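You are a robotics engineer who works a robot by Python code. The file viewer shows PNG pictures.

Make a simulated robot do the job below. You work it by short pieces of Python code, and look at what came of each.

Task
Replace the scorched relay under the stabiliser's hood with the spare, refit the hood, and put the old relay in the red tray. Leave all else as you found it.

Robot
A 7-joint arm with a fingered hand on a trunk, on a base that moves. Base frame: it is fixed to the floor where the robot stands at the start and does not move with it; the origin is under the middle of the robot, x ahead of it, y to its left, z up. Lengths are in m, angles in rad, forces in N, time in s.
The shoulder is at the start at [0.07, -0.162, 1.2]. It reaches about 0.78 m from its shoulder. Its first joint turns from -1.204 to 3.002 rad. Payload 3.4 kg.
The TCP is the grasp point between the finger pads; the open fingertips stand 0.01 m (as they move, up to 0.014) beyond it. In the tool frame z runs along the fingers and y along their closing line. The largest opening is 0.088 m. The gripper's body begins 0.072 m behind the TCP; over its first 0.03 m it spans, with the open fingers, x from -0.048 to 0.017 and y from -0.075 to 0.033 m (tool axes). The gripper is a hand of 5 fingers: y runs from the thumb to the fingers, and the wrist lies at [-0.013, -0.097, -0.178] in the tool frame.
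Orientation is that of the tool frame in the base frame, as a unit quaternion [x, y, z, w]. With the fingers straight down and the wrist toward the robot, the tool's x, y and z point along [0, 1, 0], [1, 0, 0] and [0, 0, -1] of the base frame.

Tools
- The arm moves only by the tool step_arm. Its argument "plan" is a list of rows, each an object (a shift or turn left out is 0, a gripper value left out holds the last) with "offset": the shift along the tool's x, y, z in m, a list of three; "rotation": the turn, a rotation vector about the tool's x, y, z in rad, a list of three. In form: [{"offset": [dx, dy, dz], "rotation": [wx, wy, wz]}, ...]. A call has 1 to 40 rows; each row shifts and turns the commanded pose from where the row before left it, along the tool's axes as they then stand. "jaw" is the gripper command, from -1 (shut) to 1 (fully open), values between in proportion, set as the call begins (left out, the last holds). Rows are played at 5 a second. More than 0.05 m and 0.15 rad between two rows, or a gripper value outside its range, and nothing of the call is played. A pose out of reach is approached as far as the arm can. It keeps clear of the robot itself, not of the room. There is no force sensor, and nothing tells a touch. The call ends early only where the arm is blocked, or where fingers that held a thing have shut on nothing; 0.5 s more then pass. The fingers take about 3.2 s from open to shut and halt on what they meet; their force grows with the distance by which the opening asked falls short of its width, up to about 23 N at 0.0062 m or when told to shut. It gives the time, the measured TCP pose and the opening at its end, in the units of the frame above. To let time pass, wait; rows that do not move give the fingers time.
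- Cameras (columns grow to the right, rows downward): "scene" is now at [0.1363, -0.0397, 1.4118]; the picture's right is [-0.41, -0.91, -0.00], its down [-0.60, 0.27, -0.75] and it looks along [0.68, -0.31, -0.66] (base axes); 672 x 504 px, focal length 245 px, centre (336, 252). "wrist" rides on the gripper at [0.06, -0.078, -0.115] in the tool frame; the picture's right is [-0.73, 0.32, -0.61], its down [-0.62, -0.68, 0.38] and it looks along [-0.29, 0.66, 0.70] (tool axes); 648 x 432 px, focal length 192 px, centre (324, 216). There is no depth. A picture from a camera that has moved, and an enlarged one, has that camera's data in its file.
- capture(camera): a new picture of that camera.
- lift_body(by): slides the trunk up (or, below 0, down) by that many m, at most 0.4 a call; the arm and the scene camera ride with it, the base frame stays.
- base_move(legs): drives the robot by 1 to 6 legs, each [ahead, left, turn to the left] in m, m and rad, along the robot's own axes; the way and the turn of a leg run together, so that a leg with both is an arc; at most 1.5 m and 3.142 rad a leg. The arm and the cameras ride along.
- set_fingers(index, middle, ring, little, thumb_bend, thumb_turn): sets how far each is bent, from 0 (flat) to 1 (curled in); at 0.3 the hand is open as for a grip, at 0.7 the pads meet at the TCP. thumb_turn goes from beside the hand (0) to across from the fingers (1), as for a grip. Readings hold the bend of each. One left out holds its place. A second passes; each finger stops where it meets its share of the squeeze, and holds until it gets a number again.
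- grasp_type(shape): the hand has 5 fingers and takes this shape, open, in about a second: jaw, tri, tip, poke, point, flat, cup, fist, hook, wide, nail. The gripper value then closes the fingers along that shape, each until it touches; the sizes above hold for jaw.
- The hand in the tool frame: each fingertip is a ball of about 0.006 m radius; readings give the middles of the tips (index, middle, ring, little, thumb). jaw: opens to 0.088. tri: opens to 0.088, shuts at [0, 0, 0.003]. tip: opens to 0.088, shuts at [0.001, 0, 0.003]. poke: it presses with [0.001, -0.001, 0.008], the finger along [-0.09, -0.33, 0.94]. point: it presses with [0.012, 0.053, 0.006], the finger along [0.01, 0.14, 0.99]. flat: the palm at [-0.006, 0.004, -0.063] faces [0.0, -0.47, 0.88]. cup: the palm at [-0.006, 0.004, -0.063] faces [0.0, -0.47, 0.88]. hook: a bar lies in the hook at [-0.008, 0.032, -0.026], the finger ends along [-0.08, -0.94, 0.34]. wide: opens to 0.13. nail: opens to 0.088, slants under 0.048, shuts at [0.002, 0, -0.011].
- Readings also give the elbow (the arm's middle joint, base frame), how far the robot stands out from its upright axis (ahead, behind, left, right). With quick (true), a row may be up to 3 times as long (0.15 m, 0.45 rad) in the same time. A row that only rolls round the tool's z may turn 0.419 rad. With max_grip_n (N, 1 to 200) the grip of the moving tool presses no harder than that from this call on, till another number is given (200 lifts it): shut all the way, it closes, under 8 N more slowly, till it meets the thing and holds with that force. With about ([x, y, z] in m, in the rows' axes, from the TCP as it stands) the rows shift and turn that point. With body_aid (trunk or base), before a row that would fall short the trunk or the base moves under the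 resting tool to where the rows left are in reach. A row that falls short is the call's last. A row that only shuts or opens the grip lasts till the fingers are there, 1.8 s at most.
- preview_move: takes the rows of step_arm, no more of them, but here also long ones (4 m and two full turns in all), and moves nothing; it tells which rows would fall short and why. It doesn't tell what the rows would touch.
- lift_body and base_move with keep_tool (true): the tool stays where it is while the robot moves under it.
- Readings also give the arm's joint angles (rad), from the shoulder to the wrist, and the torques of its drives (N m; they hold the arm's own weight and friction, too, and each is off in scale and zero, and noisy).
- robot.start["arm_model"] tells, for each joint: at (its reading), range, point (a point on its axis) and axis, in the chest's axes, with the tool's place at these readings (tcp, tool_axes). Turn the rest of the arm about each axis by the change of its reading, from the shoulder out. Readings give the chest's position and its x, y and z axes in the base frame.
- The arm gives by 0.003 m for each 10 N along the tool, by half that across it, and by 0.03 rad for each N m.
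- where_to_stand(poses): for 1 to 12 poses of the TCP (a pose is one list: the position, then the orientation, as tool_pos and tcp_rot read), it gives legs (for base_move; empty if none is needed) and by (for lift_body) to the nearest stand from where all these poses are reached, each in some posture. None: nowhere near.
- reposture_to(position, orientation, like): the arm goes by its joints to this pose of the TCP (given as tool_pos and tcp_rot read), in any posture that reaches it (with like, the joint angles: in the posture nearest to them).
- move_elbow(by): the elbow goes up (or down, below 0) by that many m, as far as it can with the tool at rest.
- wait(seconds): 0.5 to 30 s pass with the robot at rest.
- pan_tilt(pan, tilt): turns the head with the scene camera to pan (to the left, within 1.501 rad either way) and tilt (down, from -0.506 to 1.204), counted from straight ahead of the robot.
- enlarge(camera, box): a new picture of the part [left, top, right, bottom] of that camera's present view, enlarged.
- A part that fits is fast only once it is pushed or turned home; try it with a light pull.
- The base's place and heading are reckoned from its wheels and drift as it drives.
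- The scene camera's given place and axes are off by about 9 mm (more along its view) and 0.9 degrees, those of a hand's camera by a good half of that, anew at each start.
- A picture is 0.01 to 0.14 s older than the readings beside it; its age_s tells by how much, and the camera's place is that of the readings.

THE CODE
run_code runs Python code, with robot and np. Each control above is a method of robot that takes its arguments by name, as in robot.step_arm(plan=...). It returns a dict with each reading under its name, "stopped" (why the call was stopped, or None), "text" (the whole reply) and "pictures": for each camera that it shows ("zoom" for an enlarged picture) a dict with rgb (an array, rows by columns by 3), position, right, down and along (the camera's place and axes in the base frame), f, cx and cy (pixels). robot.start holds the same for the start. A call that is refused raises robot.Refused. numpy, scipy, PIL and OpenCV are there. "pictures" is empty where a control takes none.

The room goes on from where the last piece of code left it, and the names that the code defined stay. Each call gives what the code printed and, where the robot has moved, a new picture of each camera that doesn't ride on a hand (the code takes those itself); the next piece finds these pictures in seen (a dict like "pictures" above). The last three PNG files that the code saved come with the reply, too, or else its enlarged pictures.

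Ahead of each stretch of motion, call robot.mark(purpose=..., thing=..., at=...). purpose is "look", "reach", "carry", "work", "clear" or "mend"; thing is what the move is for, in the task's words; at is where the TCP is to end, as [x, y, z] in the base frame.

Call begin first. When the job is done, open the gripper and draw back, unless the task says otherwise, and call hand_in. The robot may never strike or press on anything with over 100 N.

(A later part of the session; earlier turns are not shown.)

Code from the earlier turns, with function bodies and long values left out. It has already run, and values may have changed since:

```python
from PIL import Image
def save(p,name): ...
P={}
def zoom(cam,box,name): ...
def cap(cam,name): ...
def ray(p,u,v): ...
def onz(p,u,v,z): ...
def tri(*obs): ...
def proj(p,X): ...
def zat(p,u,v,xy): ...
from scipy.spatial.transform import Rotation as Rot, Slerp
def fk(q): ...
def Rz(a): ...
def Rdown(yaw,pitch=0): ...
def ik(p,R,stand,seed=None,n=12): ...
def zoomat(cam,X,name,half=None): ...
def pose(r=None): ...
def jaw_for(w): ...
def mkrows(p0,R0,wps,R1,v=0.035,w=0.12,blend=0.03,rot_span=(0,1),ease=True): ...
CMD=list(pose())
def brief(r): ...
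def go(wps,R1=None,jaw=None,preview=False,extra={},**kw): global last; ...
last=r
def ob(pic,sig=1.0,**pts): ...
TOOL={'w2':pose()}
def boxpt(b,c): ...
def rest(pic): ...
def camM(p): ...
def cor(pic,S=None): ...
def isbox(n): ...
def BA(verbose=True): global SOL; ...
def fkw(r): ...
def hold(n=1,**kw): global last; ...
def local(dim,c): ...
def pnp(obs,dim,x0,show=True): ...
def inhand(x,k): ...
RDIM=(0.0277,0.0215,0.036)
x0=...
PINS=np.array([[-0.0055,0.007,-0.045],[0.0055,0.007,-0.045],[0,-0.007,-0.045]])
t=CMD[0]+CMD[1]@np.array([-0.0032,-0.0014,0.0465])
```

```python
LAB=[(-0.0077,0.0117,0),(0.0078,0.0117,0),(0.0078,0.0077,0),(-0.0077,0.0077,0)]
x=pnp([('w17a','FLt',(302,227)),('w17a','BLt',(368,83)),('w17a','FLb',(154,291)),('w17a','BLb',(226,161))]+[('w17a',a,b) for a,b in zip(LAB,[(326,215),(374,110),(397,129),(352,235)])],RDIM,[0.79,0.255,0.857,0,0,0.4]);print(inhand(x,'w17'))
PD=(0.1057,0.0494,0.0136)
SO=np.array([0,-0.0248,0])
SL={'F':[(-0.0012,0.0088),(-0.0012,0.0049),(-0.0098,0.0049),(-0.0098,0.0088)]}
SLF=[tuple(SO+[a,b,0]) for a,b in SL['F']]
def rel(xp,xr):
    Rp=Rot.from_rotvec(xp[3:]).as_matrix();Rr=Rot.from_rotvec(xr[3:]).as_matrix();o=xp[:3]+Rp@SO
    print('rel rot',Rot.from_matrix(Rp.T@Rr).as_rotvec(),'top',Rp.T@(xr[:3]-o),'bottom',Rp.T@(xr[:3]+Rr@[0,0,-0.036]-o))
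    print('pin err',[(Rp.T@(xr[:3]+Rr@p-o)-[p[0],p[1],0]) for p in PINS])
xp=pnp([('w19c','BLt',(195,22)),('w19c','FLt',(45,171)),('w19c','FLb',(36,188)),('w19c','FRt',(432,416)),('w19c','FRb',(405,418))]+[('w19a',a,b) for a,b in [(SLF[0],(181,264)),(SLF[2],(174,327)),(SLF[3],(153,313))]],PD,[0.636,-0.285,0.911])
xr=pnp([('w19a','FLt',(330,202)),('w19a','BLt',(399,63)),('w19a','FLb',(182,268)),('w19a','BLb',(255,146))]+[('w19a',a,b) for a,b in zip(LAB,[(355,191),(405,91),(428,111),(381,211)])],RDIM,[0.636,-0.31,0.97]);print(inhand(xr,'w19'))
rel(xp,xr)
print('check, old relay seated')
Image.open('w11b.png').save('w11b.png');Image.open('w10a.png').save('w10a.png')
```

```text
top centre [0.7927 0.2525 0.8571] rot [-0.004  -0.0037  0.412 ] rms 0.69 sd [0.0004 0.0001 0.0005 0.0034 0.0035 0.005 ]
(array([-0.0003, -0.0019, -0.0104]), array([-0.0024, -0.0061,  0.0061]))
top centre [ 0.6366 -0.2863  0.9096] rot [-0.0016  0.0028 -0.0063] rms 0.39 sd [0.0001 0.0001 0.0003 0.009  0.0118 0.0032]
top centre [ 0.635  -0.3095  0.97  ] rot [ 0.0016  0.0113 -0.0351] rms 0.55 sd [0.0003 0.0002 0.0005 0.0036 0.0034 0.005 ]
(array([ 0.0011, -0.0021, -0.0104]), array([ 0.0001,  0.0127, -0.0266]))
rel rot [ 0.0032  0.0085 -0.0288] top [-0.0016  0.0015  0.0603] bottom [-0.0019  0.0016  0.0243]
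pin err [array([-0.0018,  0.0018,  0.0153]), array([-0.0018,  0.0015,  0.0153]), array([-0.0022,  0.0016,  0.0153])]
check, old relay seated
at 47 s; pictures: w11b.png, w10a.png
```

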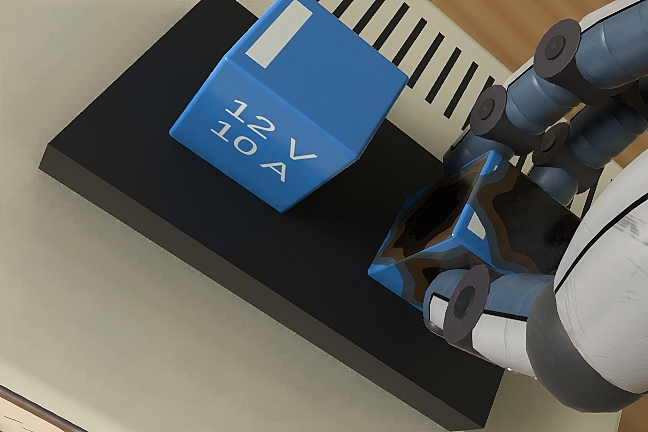

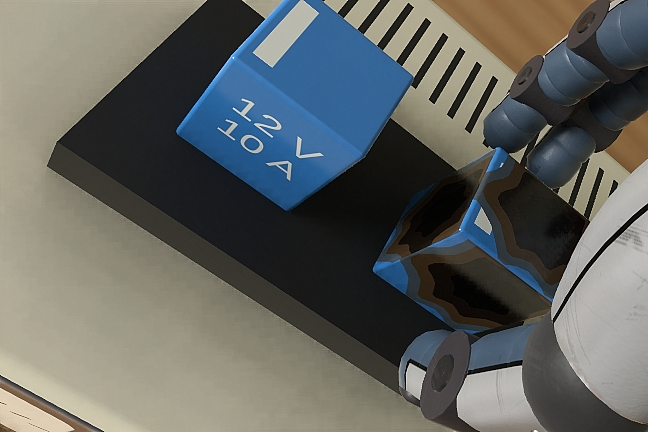

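```python
xp0=pnp([('w11b','FLt',(48,143)),('w11b','FLb',(38,168)),('w11b','FRt',(485,426)),('w11b','FRb',(449,432)),('w11b','BLt',(216,-15))],PD,[0.636,-0.285,0.911]);rel(xp0,x0)
t=CMD[0]+[0.0017,-0.0014,-0.012]
go([t],Rdown(-0.007+0.03,0.008),v=0.004)
cap('scene','s20');cap('wrist','w20');TOOL['w20']=pose()
zoom('scene',[385,255,441,297],'s20a')
zoom('wrist',[250,222,358,294],'w20a')
zoom('wrist',[180,192,360,312],'w20c')
```

```text
top centre [ 0.637  -0.2861  0.9097] rot [ 0.0194  0.0188 -0.0018] rms 0.88 sd [0.0002 0.0001 0.0003 0.0101 0.0108 0.0039]
rel rot [-0.026  -0.0384  0.0044] top [-0.0018  0.0011  0.0367] bottom [-0.0004  0.0002  0.0007]
pin err [array([-0.0001, -0.0001, -0.0087]), array([-0.0001, -0.    , -0.0083]), array([-0.    , -0.0001, -0.0081])]
stopped None pos [ 0.6388 -0.3102  0.9476] cmd [ 0.6385 -0.3114  0.946 ] rot vs down [ 0.     -0.0057  0.0198] w 0.0148
 q [1.424, 1.503, -1.669, 1.733, -1.831, 0.702, -2.806] tq [7.55, 2.98, 6.72, 0.85, -0.21, -0.42, 0.05] elbow [0.2865, -0.3573, 1.1878] chest [0.1669, 0.1084, 1.1998]
 tips [[0.007, 0.0129, 0.0021], [-0.0073, 0.0134, 0.0043], [-0.0212, -0.004, -0.0549], [-0.0304, -0.004, -0.0593], [0.0008, -0.0175, 0.0033]] bend [0.63, 0.64, 1.0, 1.0, 0.62, 1.0]
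at 49 s; pictures: scene, s20a.png, w20a.png, w20c.png
```

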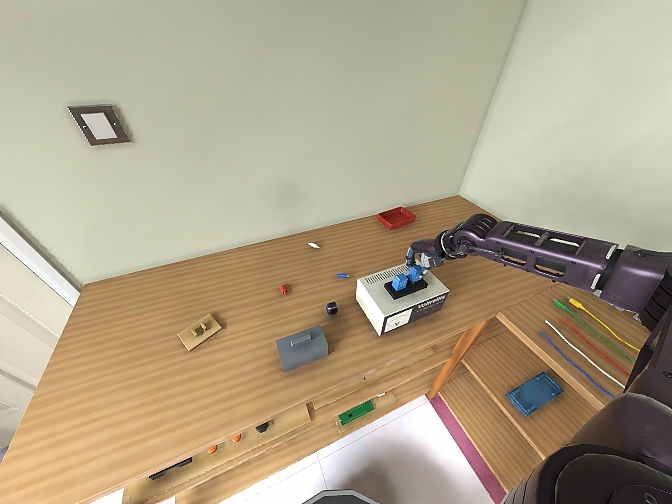

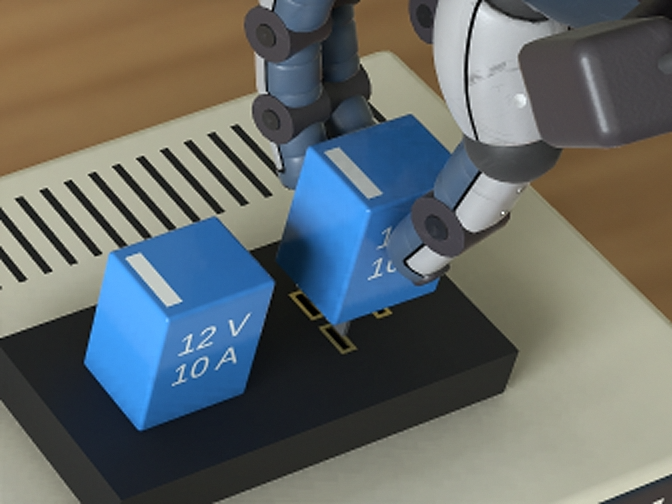

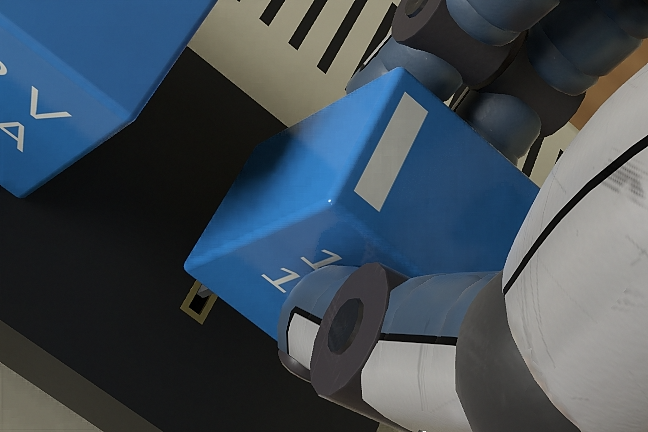

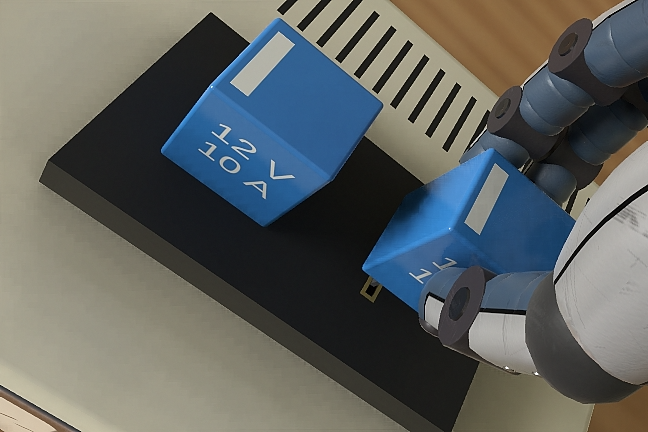

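```python
xp=pnp([('w20c','BLt',(212,12)),('w20c','FLt',(48,160)),('w20c','FLb',(39,181))]+[('w20a',a,b) for a,b in [(SLF[2],(202,324)),(SLF[3],(180,308))]]+[('w20c','FRt',(449,437))],PD,[0.636,-0.285,0.911])
xr=pnp([('w20a','FLt',(329.5,202)),('w20a','BLt',(399,63.5)),('w20a','FLb',(181,268)),('w20a','BLb',(254.5,146))]+[('w20a',a,b) for a,b in zip(LAB,[(354,191),(405,91),(428,111),(380,211)])],RDIM,[0.636,-0.31,0.97]);print(inhand(xr,'w20'))
rel(xp,xr)
def crop(name,box,k=6,out='crop.png',marks=[]):
    from PIL import ImageDraw
    im=Image.open(name+'.png').crop(box);im=im.resize((im.width*k,im.height*k),Image.BICUBIC).point(lambda v:int(255*(v/255)**0.65));d=ImageDraw.Draw(im)
    for u,v in marks:
        u=(u-box[0])*k;v=(v-box[1])*k;d.ellipse([u-2,v-2,u+2,v+2],fill='red')
    im.save(out)
Rr=Rot.from_rotvec(xr[3:]).as_matrix()
crop('w20a',(160,250,260,340),marks=[proj(cor('w20a'),xr[:3]+Rr@(PINS[0]+[a,0,0])) for a in (-0.003,0,0.003)])
```

```text
top centre [ 0.6364 -0.2852  0.91  ] rot [-0.0051 -0.0104 -0.0095] rms 0.72 sd [0.0001 0.0001 0.0003 0.0108 0.0126 0.0038]
top centre [ 0.6366 -0.3087  0.9581] rot [ 0.005   0.0038 -0.009 ] rms 0.59 sd [0.0003 0.0002 0.0005 0.0035 0.0034 0.005 ]
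(array([ 0.0015, -0.0021, -0.0105]), array([ 0.005 ,  0.0094, -0.0288]))
rel rot [0.01   0.0142 0.0004] top [0.0009 0.001  0.048 ] bottom [0.0004 0.0014 0.012 ]
pin err [array([0.0003, 0.0015, 0.0031]), array([0.0003, 0.0015, 0.003 ]), array([0.0003, 0.0015, 0.0029])]
at 49 s; pictures: crop.png
```

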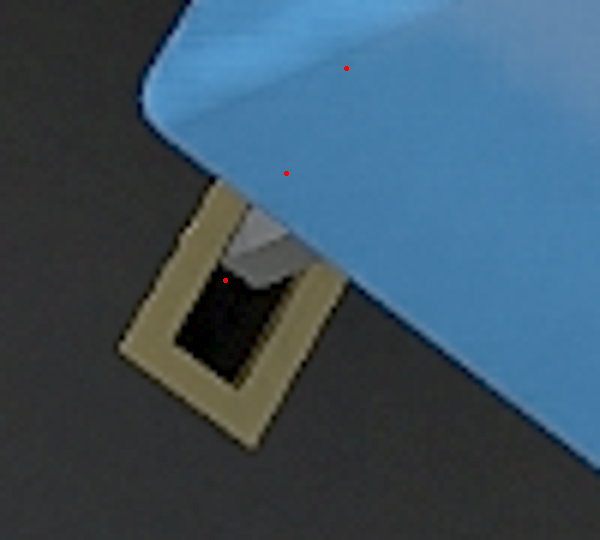

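```python
t=CMD[0]+[-0.0003,-0.0012,-0.0017]
go([t],v=0.002)
def snap(n):
    cap('scene',f's{n}');cap('wrist',f'w{n}');TOOL[f'w{n}']=pose()
    zoom('scene',[385,255,441,297],f's{n}a')
    zoom('wrist',[180,194,360,314],f'w{n}c')
    zoom('wrist',[250,222,358,294],f'w{n}a')
    crop(f'w{n}a',(160,250,260,340))
snap(21)
```

```text
stopped None pos [ 0.6369 -0.3129  0.9456] cmd [ 0.6382 -0.3126  0.9443] rot vs down [ 0.     -0.0085  0.0198] w 0.0169
 q [1.419, 1.506, -1.672, 1.731, -1.827, 0.691, -2.812] tq [7.41, 2.79, 6.56, 0.34, -0.09, -0.39, 0.01] elbow [0.2849, -0.3551, 1.187] chest [0.1668, 0.1084, 1.1998]
 tips [[0.007, 0.0129, 0.0021], [-0.007, 0.0127, 0.0032], [-0.0212, -0.004, -0.0549], [-0.0304, -0.004, -0.0593], [0.0008, -0.0175, 0.0033]] bend [0.64, 0.64, 1.0, 1.0, 0.61, 1.0]
at 50 s; pictures: scene, w21c.png, w21a.png, crop.png
```

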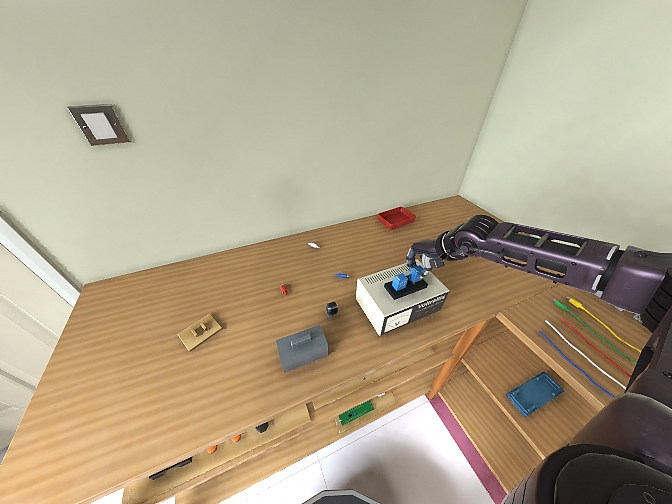

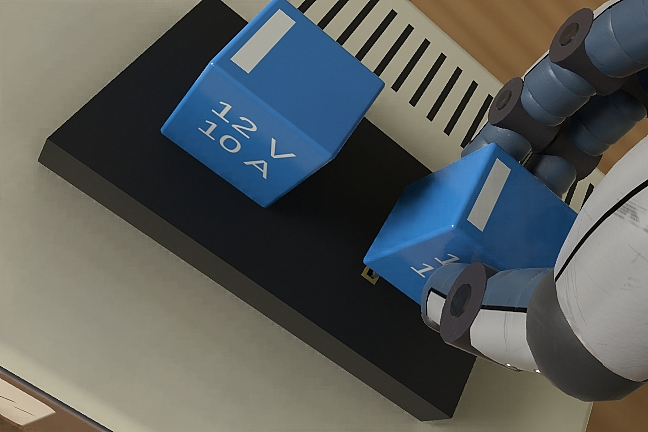

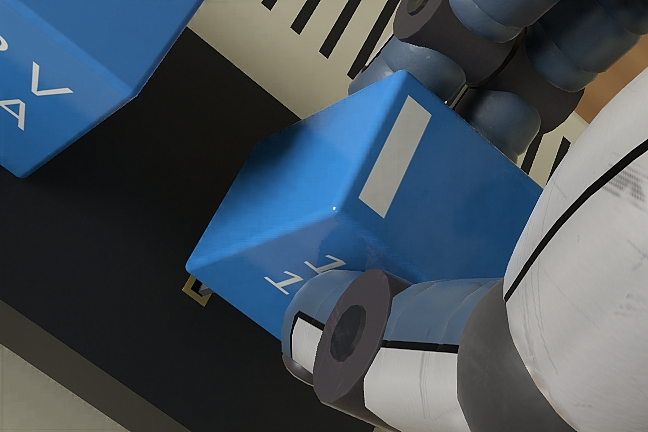

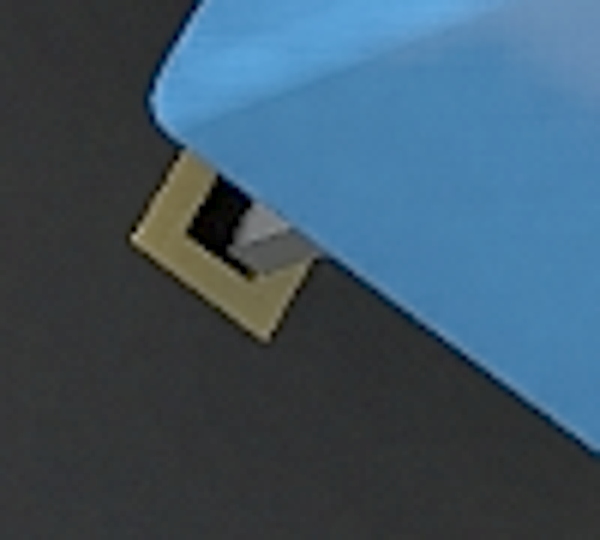

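```python
xp=pnp([('w21c','FLt',(47,139)),('w21c','FLb',(38,161)),('w21c','FRt',(452,418)),('w21c','FRb',(422,421))]+[('w21a',a,b) for a,b in [(SLF[2],(204.7,307.3)),(SLF[3],(181.5,289.8))]],PD,[0.636,-0.285,0.911])
xr=pnp([('w21a','FLt',(333,209)),('w21a','BLt',(402,67)),('w21a','FLb',(183,269)),('w21a','BLb',(256,144))]+[('w21a',a,b) for a,b in zip(LAB,[(358,198),(408,95),(432,115),(384,218)])],RDIM,[0.636,-0.31,0.97]);print(inhand(xr,'w21'))
rel(xp,xr)
Image.open('s21a.png').save('s21a.png')
```

```text
top centre [ 0.6373 -0.2865  0.9099] rot [ 0.0035  0.0004 -0.0067] rms 0.56 sd [0.0001 0.0001 0.0004 0.0088 0.0141 0.0035]
top centre [ 0.6355 -0.3122  0.9566] rot [ 0.0189 -0.0144  0.005 ] rms 0.54 sd [0.0003 0.0002 0.0005 0.0036 0.0033 0.005 ]
(array([ 0.0007, -0.0013, -0.011 ]), array([ 0.0188, -0.0061, -0.0149]))
rel rot [ 0.0154 -0.0147  0.0117] top [-0.0017 -0.0008  0.0467] bottom [-0.0012 -0.0002  0.0107]
pin err [array([-0.0011, -0.0002,  0.0018]), array([-0.0011, -0.    ,  0.0019]), array([-0.001 , -0.0001,  0.0016])]
at 50 s; pictures: s21a.png
```

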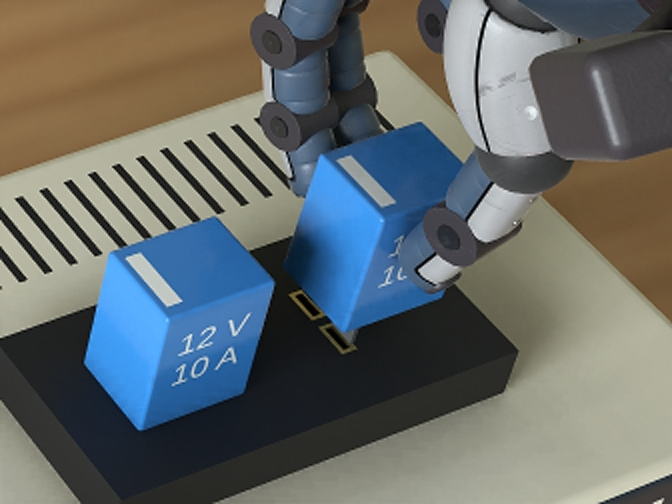

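```python
robot.mark(purpose='work',thing="spare relay",at=[0.639,-0.312,0.933])
go([CMD[0]+[0.0007,0.0002,-0.0008],CMD[0]+[0.0007,0.0002,-0.003]],v=0.001,blend=0.0003,ease=False)
snap(22)
Image.open('s22a.png').save('s22a.png')
```

```text
stopped None pos [ 0.6384 -0.3106  0.9438] cmd [ 0.6389 -0.3124  0.9413] rot vs down [ 0.0028 -0.0085  0.0198] w 0.0169
 q [1.417, 1.501, -1.672, 1.728, -1.831, 0.689, -2.808] tq [7.74, 1.74, 6.87, 0.59, -0.2, -0.36, 0.12] elbow [0.2875, -0.3575, 1.1886] chest [0.1668, 0.1084, 1.1998]
 tips [[0.007, 0.0129, 0.0021], [-0.007, 0.0127, 0.0032], [-0.0212, -0.004, -0.0549], [-0.0304, -0.004, -0.0593], [0.0008, -0.0175, 0.0033]] bend [0.64, 0.64, 1.0, 1.0, 0.61, 1.0]
at 51 s; pictures: scene, w22a.png, crop.png, s22a.png
```

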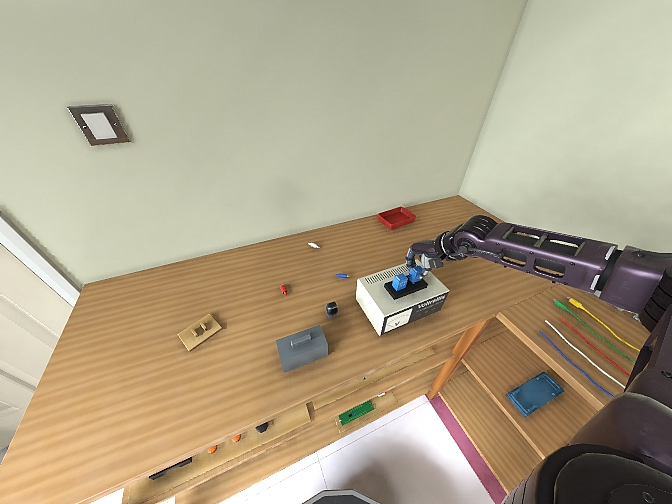

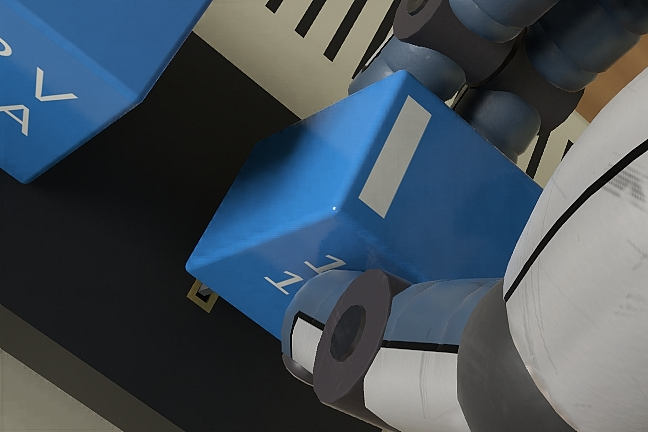

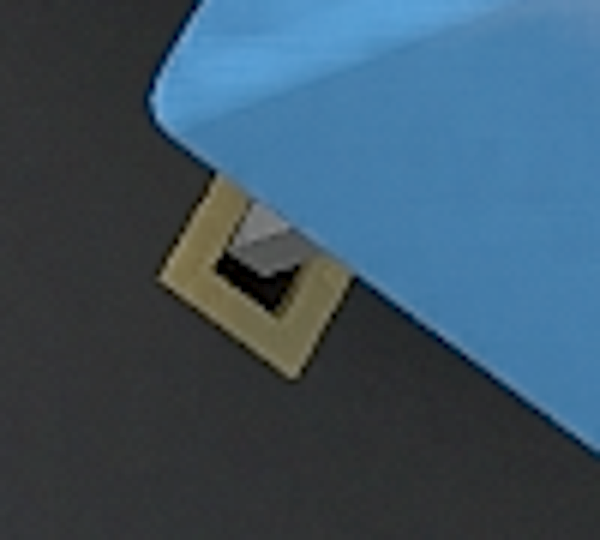

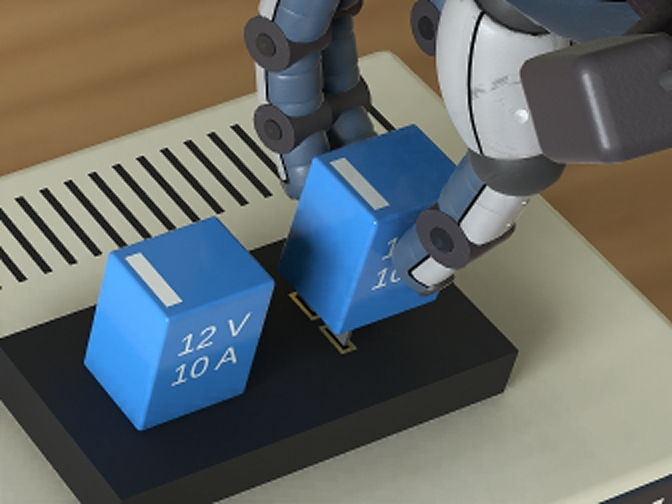

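```python
go([CMD[0]+[0,0,-0.004]],v=0.0014,ease=False)
snap(23)
Image.open('s23a.png').save('s23a.png')
```

```text
stopped None pos [ 0.6366 -0.3114  0.9419] cmd [ 0.6389 -0.3124  0.9373] rot vs down [ 0.     -0.0085  0.0198] w 0.0176
 q [1.408, 1.497, -1.676, 1.723, -1.834, 0.679, -2.806] tq [6.76, 1.44, 6.3, 0.36, -0.11, -0.23, 0.1] elbow [0.2888, -0.3555, 1.1868] chest [0.1664, 0.1086, 1.1998]
 tips [[0.007, 0.0129, 0.0021], [-0.0069, 0.0118, 0.0034], [-0.0212, -0.004, -0.0549], [-0.0304, -0.004, -0.0593], [0.0008, -0.0175, 0.0033]] bend [0.65, 0.64, 1.0, 1.0, 0.61, 1.0]
at 52 s; pictures: scene, w23a.png, crop.png, s23a.png
```

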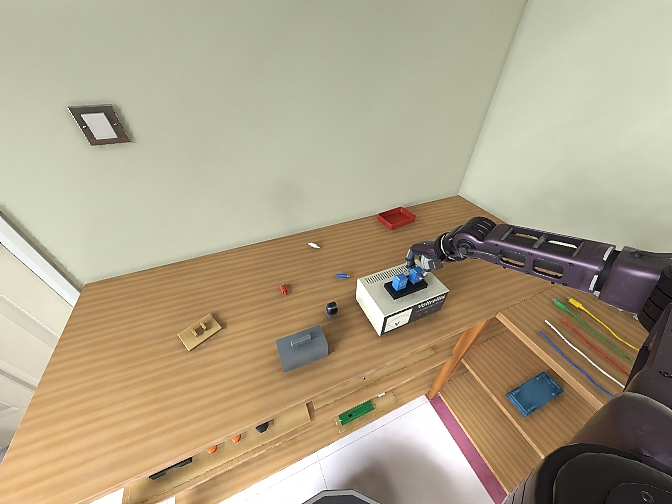

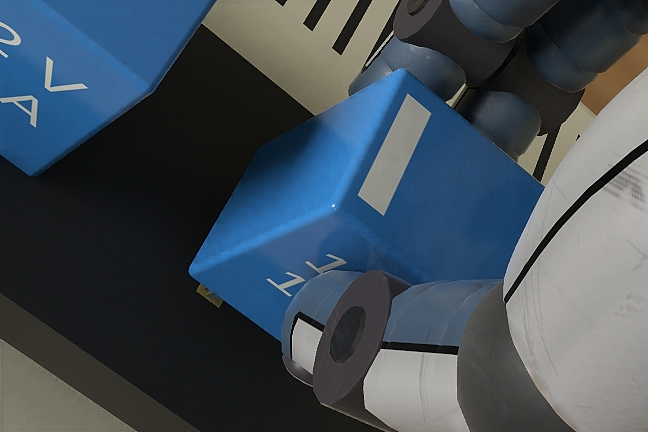

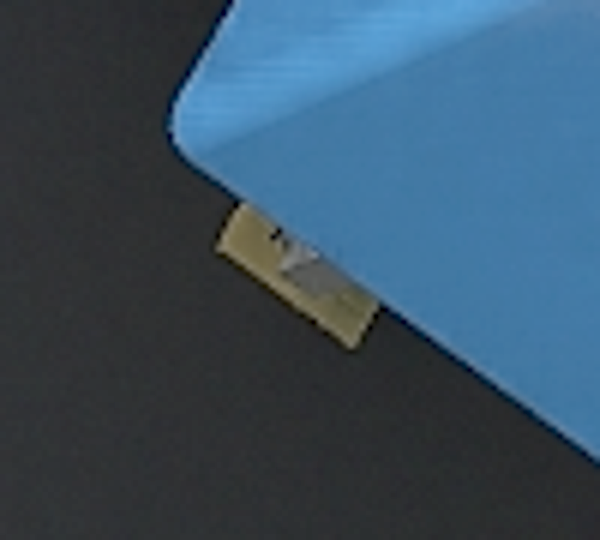

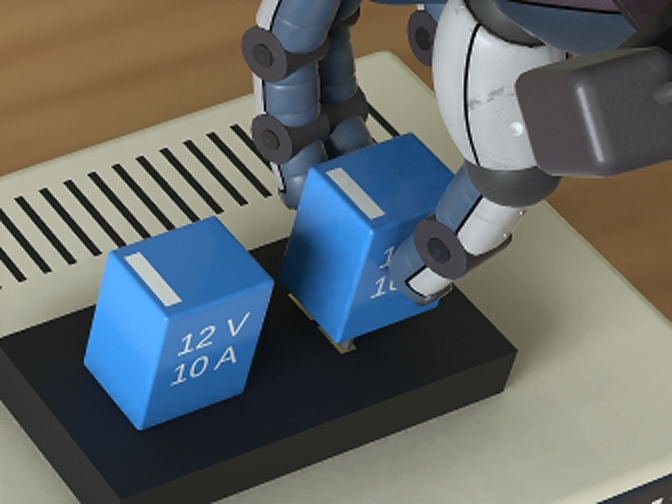

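```python
xr=pnp([('w23a','FLt',(332.5,207)),('w23a','BLt',(401,66)),('w23a','FLb',(186,273)),('w23a','BLb',(258,149))]+[('w23a',a,b) for a,b in zip(LAB,[(357,195),(407,93),(432,113),(383,215)])],RDIM,[0.636,-0.31,0.97]);print(inhand(xr,'w23'))
Image.open('w23c.png').save('w23c.png');Image.open('w22c.png').save('w22c.png')
```

```text
top centre [ 0.6357 -0.3101  0.9513] rot [-0.006  -0.0024  0.0014] rms 0.74 sd [0.0003 0.0002 0.0005 0.0035 0.0033 0.0049]
(array([ 0.0014, -0.0008, -0.0094]), array([-0.006 ,  0.0061, -0.0184]))
at 52 s; pictures: w23c.png, w22c.png
```

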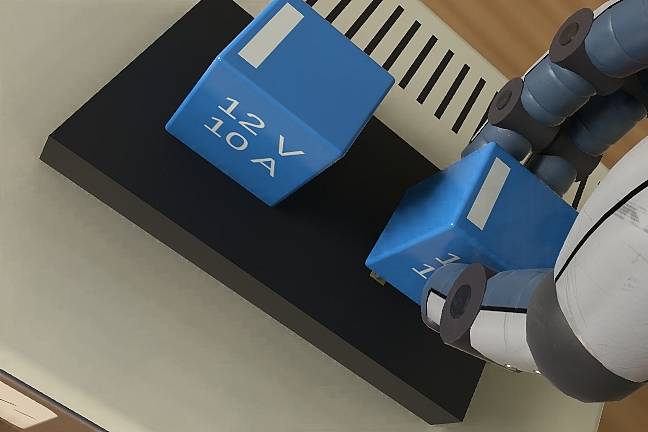

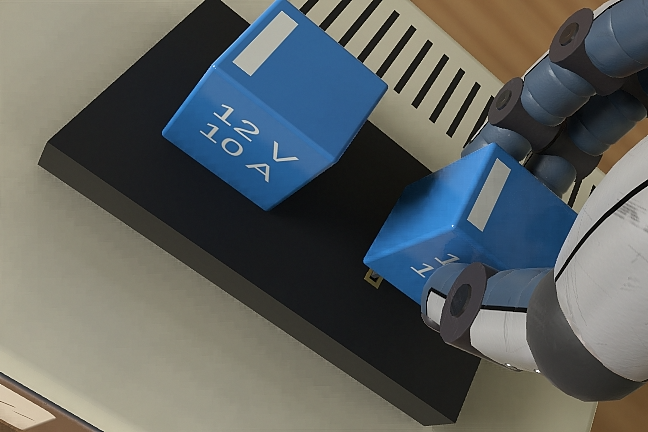

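```python
xp=pnp([('w23c','FLt',(49,136)),('w23c','FLb',(39,158)),('w23c','FRt',(462,421)),('w23c','FRb',(431,425))]+[('w23a',a,b) for a,b in [(SLF[2],(219,308.5)),(SLF[3],(196,291))]],PD,[0.636,-0.285,0.911]);rel(xp,xr)
go([CMD[0]+[0.0003,0,-0.008]],v=0.0016,ease=False,extra=dict(max_grip_n=12))
snap(24)
Image.open('s24a.png').save('s24a.png')
```

```text
top centre [ 0.6366 -0.2851  0.9088] rot [ 0.0097  0.0049 -0.003 ] rms 0.53 sd [0.0001 0.0001 0.0004 0.0085 0.0137 0.0034]
rel rot [-0.0157 -0.0073  0.0044] top [-0.001   0.0002  0.0428] bottom [-0.0007 -0.0004  0.0068]
pin err [array([-0.0007, -0.0005, -0.0024]), array([-0.0007, -0.0005, -0.0023]), array([-0.0007, -0.0005, -0.0021])]
stopped None pos [ 0.6386 -0.311   0.9378] cmd [ 0.6392 -0.3124  0.9293] rot vs down [ 0.     -0.0141  0.0198] w 0.0164
 q [1.398, 1.492, -1.679, 1.714, -1.84, 0.66, -2.801] tq [2.86, 1.46, 1.9, 0.12, 0.06, 0.28, -0.11] elbow [0.2903, -0.3542, 1.189] chest [0.1665, 0.1098, 1.1994]
 tips [[0.007, 0.0129, 0.0021], [-0.0069, 0.0118, 0.0034], [-0.0212, -0.004, -0.0549], [-0.0304, -0.004, -0.0593], [-0.0008, -0.0164, 0.0031]] bend [0.64, 0.64, 1.0, 1.0, 0.61, 1.0]
at 53 s; pictures: scene, w24a.png, crop.png, s24a.png
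```

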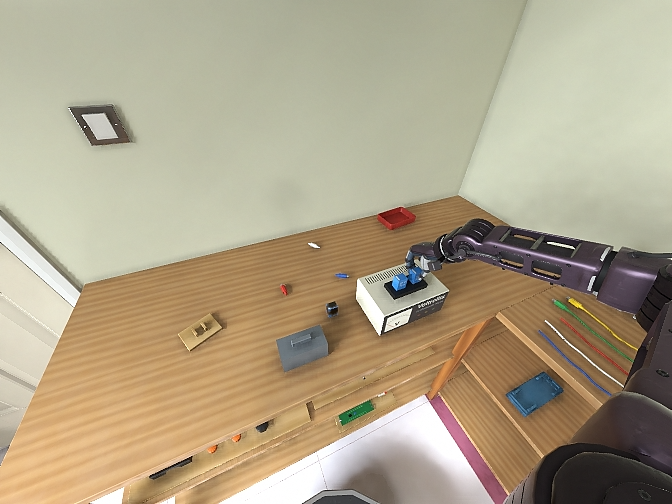

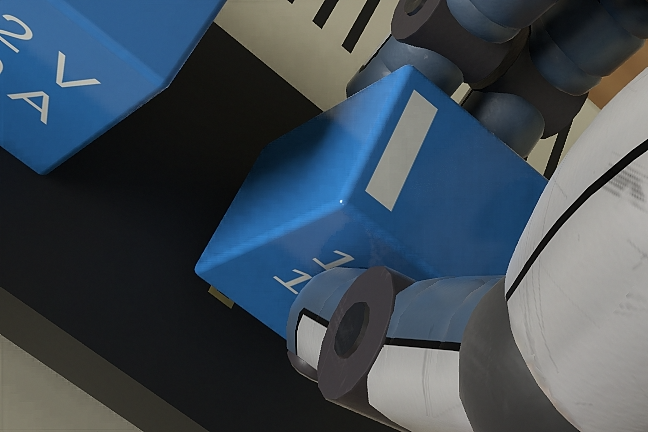

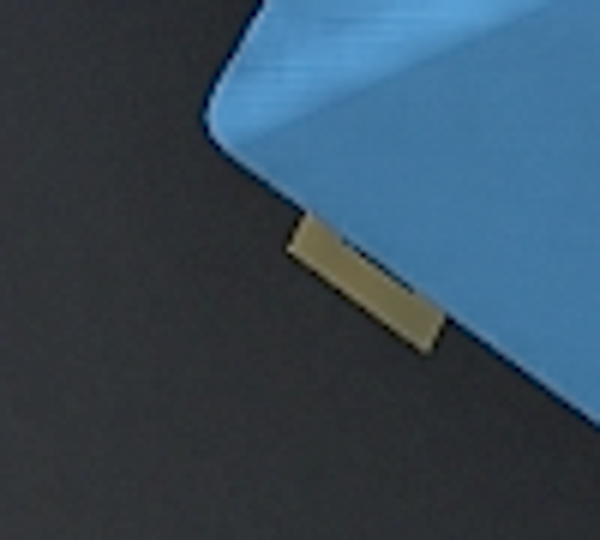

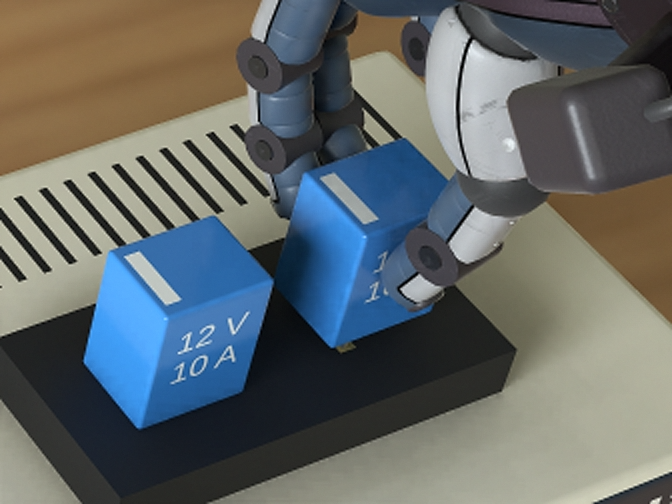

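```python
TQ0=np.array([7.5,2.3,6.7,0.55,-0.17,-0.39,0.06])
def force(r=None):
    r=r or last;q=np.array(r['joint angles']);p=fk(q)[0]
    J=np.array([(fk(q+1e-5*np.eye(7)[i])[0]-p)/1e-5 for i in range(7)]);W=1/np.array([.6,.7,.6,.4,.1,.1,.1])
    F=np.linalg.lstsq(J*W[:,None],(np.array(r['joint torques'])-TQ0)*W,rcond=None)[0];print('force on world',F.round(1));return F
force()
go([CMD[0]+[0,0,-0.005]],v=0.0013,ease=False,extra=dict(max_grip_n=19))
force()
snap(25)
Image.open('s25a.png').save('s25a.png')
```

```text
force on world [  3.    0.7 -13.4]
stopped None pos [ 0.6385 -0.3116  0.9332] cmd [ 0.6392 -0.3124  0.9243] rot vs down [ 0.0014 -0.0127  0.024 ] w 0.0144
 q [1.388, 1.489, -1.684, 1.707, -1.84, 0.644, -2.805] tq [2.46, 1.94, 1.56, -0.65, -0.23, 0.39, -0.06] elbow [0.289, -0.3534, 1.1884] chest [0.1666, 0.11, 1.1993]
 tips [[0.007, 0.0129, 0.0021], [-0.0092, 0.0114, 0.0023], [-0.0212, -0.004, -0.0549], [-0.0304, -0.004, -0.0593], [0.0003, -0.016, 0.0031]] bend [0.64, 0.65, 1.0, 1.0, 0.61, 1.0]
force on world [  4.1  -1.1 -15. ]
at 54 s; pictures: scene, w25a.png, crop.png, s25a.png
```

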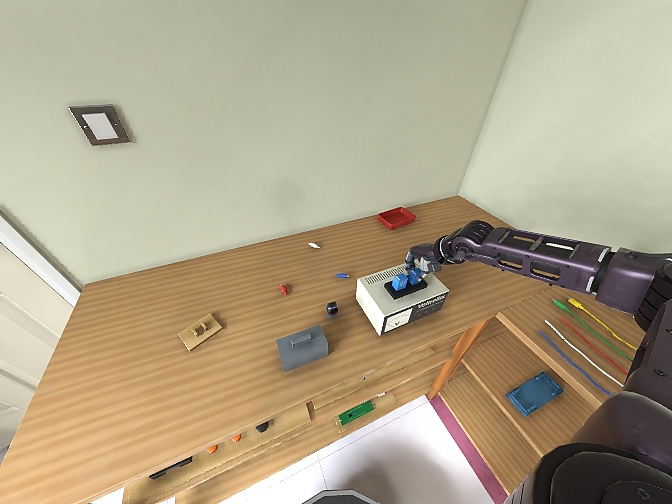

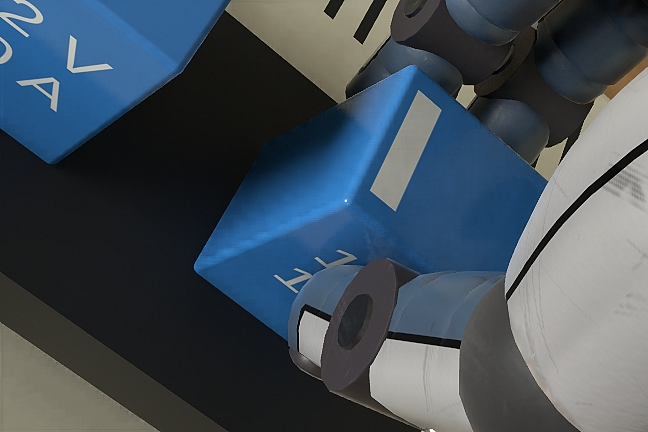

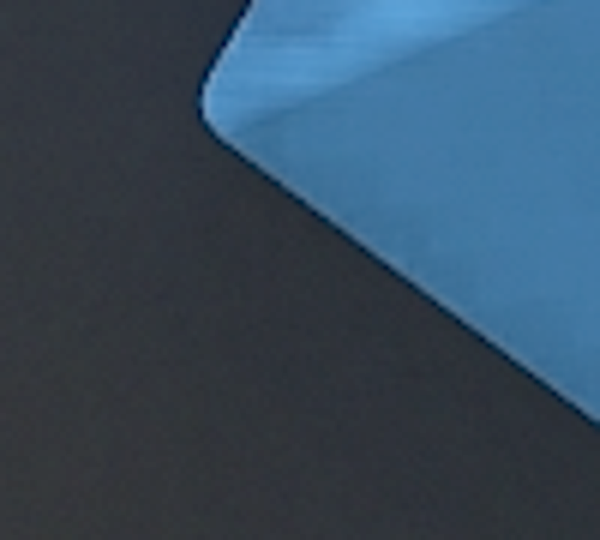

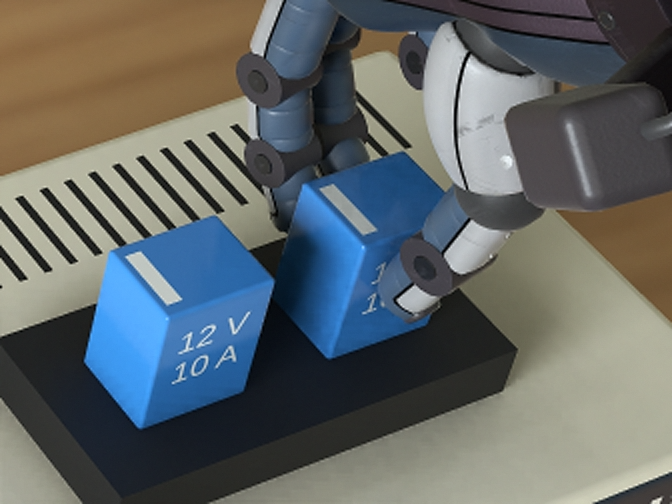

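```python
go([CMD[0]+[0,0,-0.0035]],v=0.0012,ease=False)
force()
snap(26)
Image.open('w26c.png').save('w26c.png');Image.open('w26a.png').save('w26a.png');Image.open('s26a.png').save('s26a.png')
```

```text
stopped None pos [ 0.6386 -0.3107  0.9329] cmd [ 0.6392 -0.3124  0.9208] rot vs down [ 0.     -0.017   0.0212] w 0.0148
 q [1.384, 1.485, -1.684, 1.703, -1.843, 0.635, -2.801] tq [-0.64, 0.81, -0.72, -0.42, -0.16, 0.72, -0.05] elbow [0.2921, -0.3575, 1.1877] chest [0.1655, 0.1109, 1.1987]
 tips [[0.0072, 0.0123, 0.002], [-0.0092, 0.0114, 0.0023], [-0.0212, -0.004, -0.0549], [-0.0304, -0.004, -0.0593], [-0.0003, -0.016, 0.0015]] bend [0.64, 0.65, 1.0, 1.0, 0.61, 1.0]
force on world [  6.8  -0.3 -23.4]
at 55 s; pictures: scene, w26c.png, w26a.png, s26a.png
```

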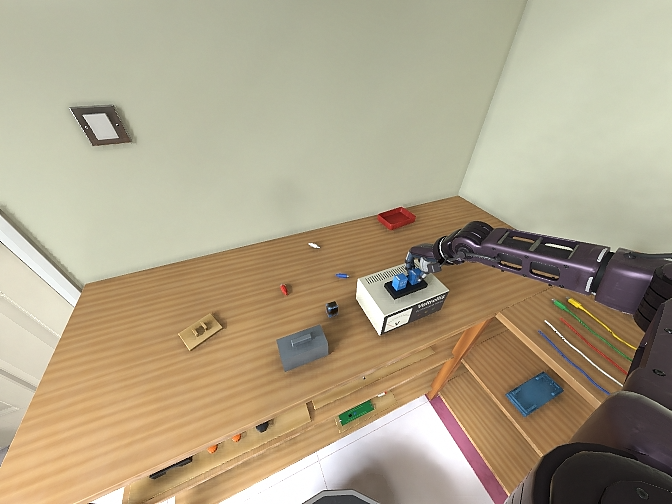

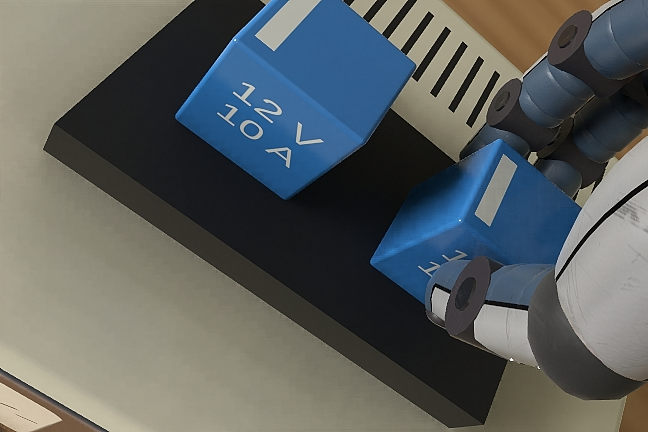

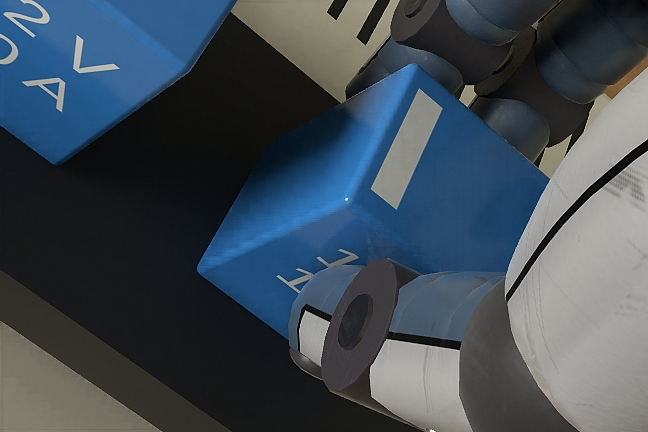

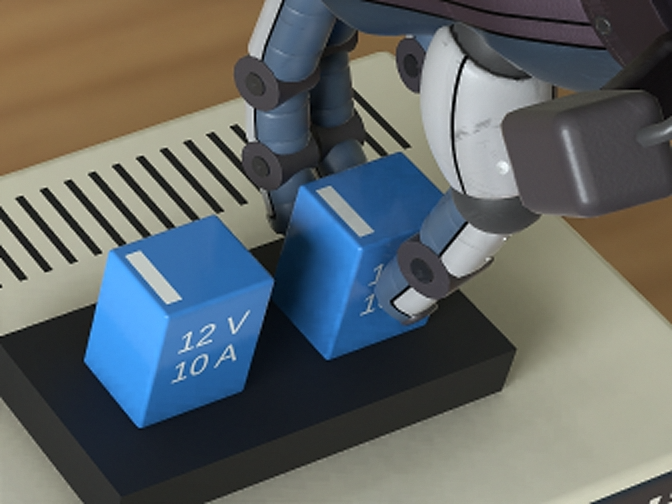

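```python
xp=pnp([('w26c','FLt',(54,124)),('w26c','FLb',(43,149)),('w26c','FRt',(484,424)),('w26c','FRb',(449,428))],PD,[0.636,-0.285,0.911])
xr=pnp([('w26a','FLt',(346,201)),('w26a','BLt',(414,61)),('w26a','FLb',(195,270)),('w26a','BLb',(267,146))]+[('w26a',a,b) for a,b in zip(LAB,[(370,189),(418,89),(443,109),(396,210)])],RDIM,[0.636,-0.31,0.95]);print(inhand(xr,'w26'))
rel(xp,xr)
xg=pnp([('w26c','FLt',(234,41)),('w26c','FLb',(173,117)),('w26c','FRb',(286,202)),('w26c','FRt',(364,146)),('w26c','BRt',(419,65)),('w26c',LAB[0],(255,35)),('w26c',LAB[3],(275,51))],RDIM,[0.636,-0.26,0.95])
print(xr[:3]-xg[:3])
```

```text
top centre [ 0.6363 -0.2859  0.9094] rot [ 0.004   0.0087 -0.0055] rms 0.32 sd [0.0002 0.0002 0.0007 0.0154 0.0143 0.0058]
top centre [ 0.6366 -0.3111  0.945 ] rot [-0.004  -0.0041 -0.0047] rms 0.45 sd [0.0003 0.0002 0.0005 0.0035 0.0034 0.0049]
(array([-0.0004, -0.0018, -0.0122]), array([-0.0041,  0.0129, -0.0259]))
rel rot [-0.0079 -0.0128  0.0008] top [ 0.0001 -0.0003  0.0358] bottom [ 0.0005 -0.0006 -0.0002]
pin err [array([ 0.0006, -0.0007, -0.0093]), array([ 0.0006, -0.0007, -0.0092]), array([ 0.0006, -0.0007, -0.0091])]
top centre [ 0.6363 -0.2609  0.9462] rot [ 0.0042 -0.0065 -0.0105] rms 0.89 sd [0.0003 0.0001 0.0005 0.0046 0.0054 0.0059]
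[ 0.0003 -0.0502 -0.0012]
at 55 s; pictures: none, as the robot has not moved
```

```python
robot.mark(purpose='work',thing="spare relay",at=[0.6385,-0.312,0.935])
go([[0.6388,-0.3122,0.9342]],v=0.0035,extra=dict(max_grip_n=8))
force()
snap(27)
Image.open('w27c.png').save('w27c.png');Image.open('w27a.png').save('w27a.png');Image.open('s27a.png').save('s27a.png')
```

```text
stopped None pos [ 0.6381 -0.3111  0.9347] cmd [ 0.6388 -0.3122  0.9342] rot vs down [ 0.0014 -0.0042  0.0198] w 0.0149
 q [1.391, 1.494, -1.672, 1.719, -1.845, 0.668, -2.796] tq [11.9, 4.04, 9.79, 0.49, -0.21, -0.62, 0.06] elbow [0.2877, -0.3577, 1.1857] chest [0.169, 0.1091, 1.1996]
 tips [[0.0073, 0.013, 0.0032], [-0.0073, 0.0134, 0.0042], [-0.0212, -0.004, -0.0549], [-0.0304, -0.004, -0.0593], [-0.0008, -0.0177, 0.0035]] bend [0.63, 0.64, 1.0, 1.0, 0.61, 1.0]
force on world [-5.5 -0.8 12.8]
at 56 s; pictures: scene, w27c.png, w27a.png, s27a.png
```

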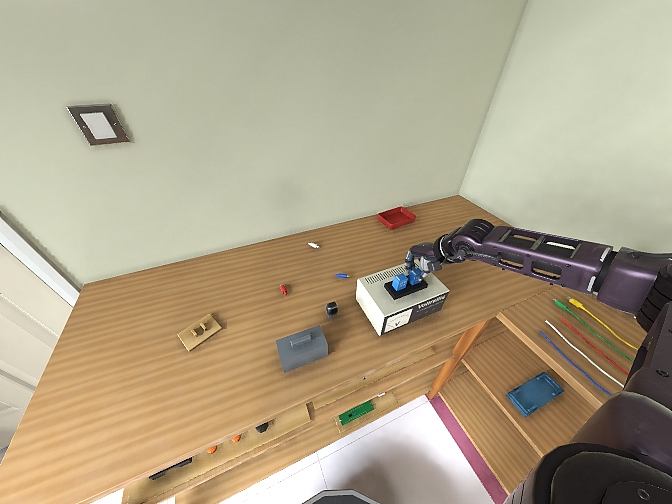

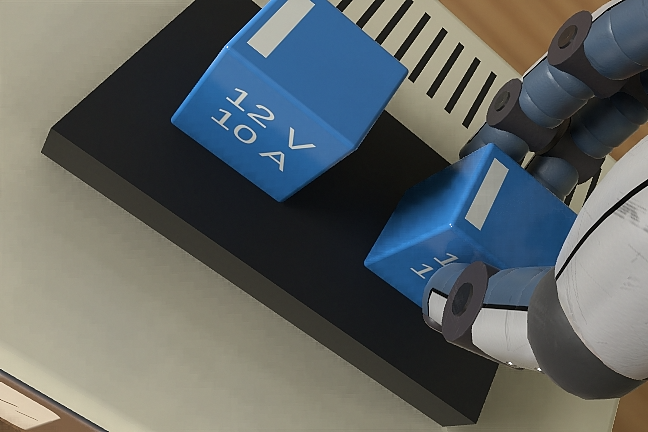

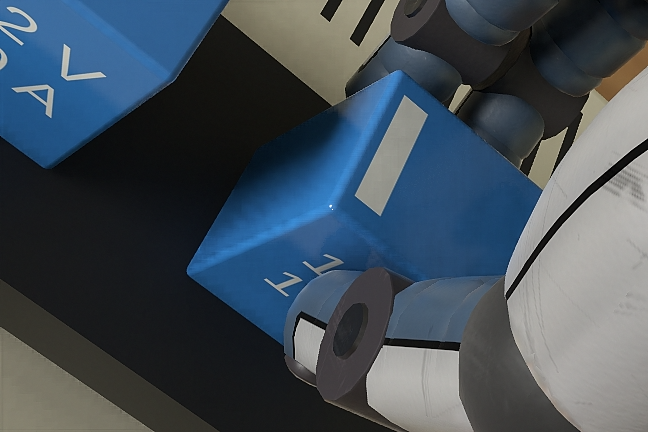

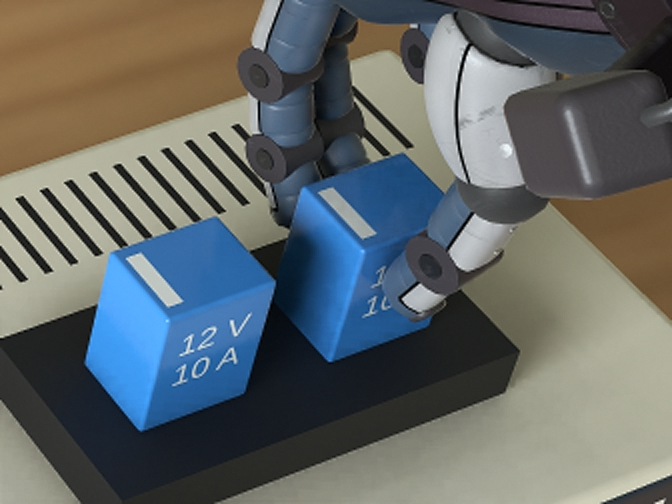

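```python
import cv2
def centroid(name,box):
    a=np.asarray(P[name]['rgb']).astype(float)[box[1]:box[3],box[0]:box[2]]
    r=a[...,0];lo=np.percentile(r,30);hi=np.percentile(r,97);w=np.clip((r-lo)/(hi-lo)*2-0.5,0,1)
    n,l,st,_=cv2.connectedComponentsWithStats((w>0).astype(np.uint8));k=l[w.shape[0]//2,w.shape[1]//2];w=w*(l==k)
    yy,xx=np.mgrid[box[1]:box[3],box[0]:box[2]];return np.array([(w*xx).sum(),(w*yy).sum()])/w.sum()+0.5
for n in (25,26,27):
    g=centroid(f's{n}a',(122,250,188,310));s_=centroid(f's{n}a',(312,182,380,242))
    c=cor(f's{n}a');G=onz(c,*g,0.9475);S_=onz(c,*s_,0.9475);print(n,g,s_,s_-g,Rz(0.007)@(S_-G))
xp=pnp([('w27c','FLt',(51,127)),('w27c','FLb',(40,151)),('w27c','FRt',(476,423)),('w27c','FRb',(443,427))],PD,[0.636,-0.285,0.911])
xr=pnp([('w27a','FLt',(330,207)),('w27a','BLt',(398,67)),('w27a','FLb',(184,273)),('w27a','BLb',(255,149))]+[('w27a',a,b) for a,b in zip(LAB,[(355,196),(404,95),(428,115),(380,216)])],RDIM,[0.636,-0.31,0.95]);print(inhand(xr,'w27'))
rel(xp,xr)
```

```text
25 [153.7874 278.2159] [348.3182 209.685 ] [194.5308 -68.5309] [ 0.     -0.0506  0.    ]
26 [153.5718 277.563 ] [345.1966 211.4281] [191.6248 -66.1349] [-0.0003 -0.0497  0.    ]
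27 [154.5169 280.0875] [347.4537 213.1899] [192.9368 -66.8976] [-0.0003 -0.0497  0.    ]
top centre [ 0.6366 -0.2855  0.9099] rot [ 0.005   0.0204 -0.0062] rms 0.19 sd [0.0002 0.0002 0.0007 0.0157 0.0144 0.0057]
top centre [ 0.637  -0.3108  0.9455] rot [0.0002 0.0047 0.0028] rms 0.5 sd [0.0003 0.0002 0.0005 0.0036 0.0034 0.005 ]
(array([ 0.0004, -0.0011, -0.0108]), array([-0.0012,  0.009 , -0.017 ]))
rel rot [-0.0049 -0.0156  0.009 ] top [-0.0002 -0.0003  0.0357] bottom [ 0.0004 -0.0005 -0.0003]
pin err [array([ 0.0005, -0.0006, -0.0094]), array([ 0.0005, -0.0005, -0.0093]), array([ 0.0006, -0.0006, -0.0093])]
at 56 s; pictures: none, as the robot has not moved
```

```python
robot.mark(purpose='clear',thing="spare relay",at=[0.6385,-0.312,1.0])
hold(1,jaw=jaw_for(0.04))
snap(28)
Image.open('w28c.png').save('w28c.png');Image.open('s28a.png').save('s28a.png');Image.open('w8a.png').save('w8a.png')
```

```text
stopped None pos [ 0.6386 -0.3118  0.9389] cmd [ 0.6388 -0.3122  0.9342] rot vs down [ 0.     -0.0085  0.0198] w 0.0394
 q [1.393, 1.494, -1.669, 1.716, -1.836, 0.668, -2.806] tq [7.99, 2.81, 6.49, 0.43, -0.13, -0.28, 0.04] elbow [0.2877, -0.3577, 1.1857] chest [0.168, 0.1088, 1.2003]
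 tips [[0.0075, 0.026, 0.0029], [-0.0087, 0.0264, 0.0047], [-0.0211, -0.0042, -0.0466], [-0.0305, -0.0078, -0.053], [-0.0003, -0.0265, 0.0029]] bend [0.52, 0.51, 0.96, 0.97, 0.52, 1.0]
at 58 s; pictures: scene, w28c.png, s28a.png, w8a.png
```

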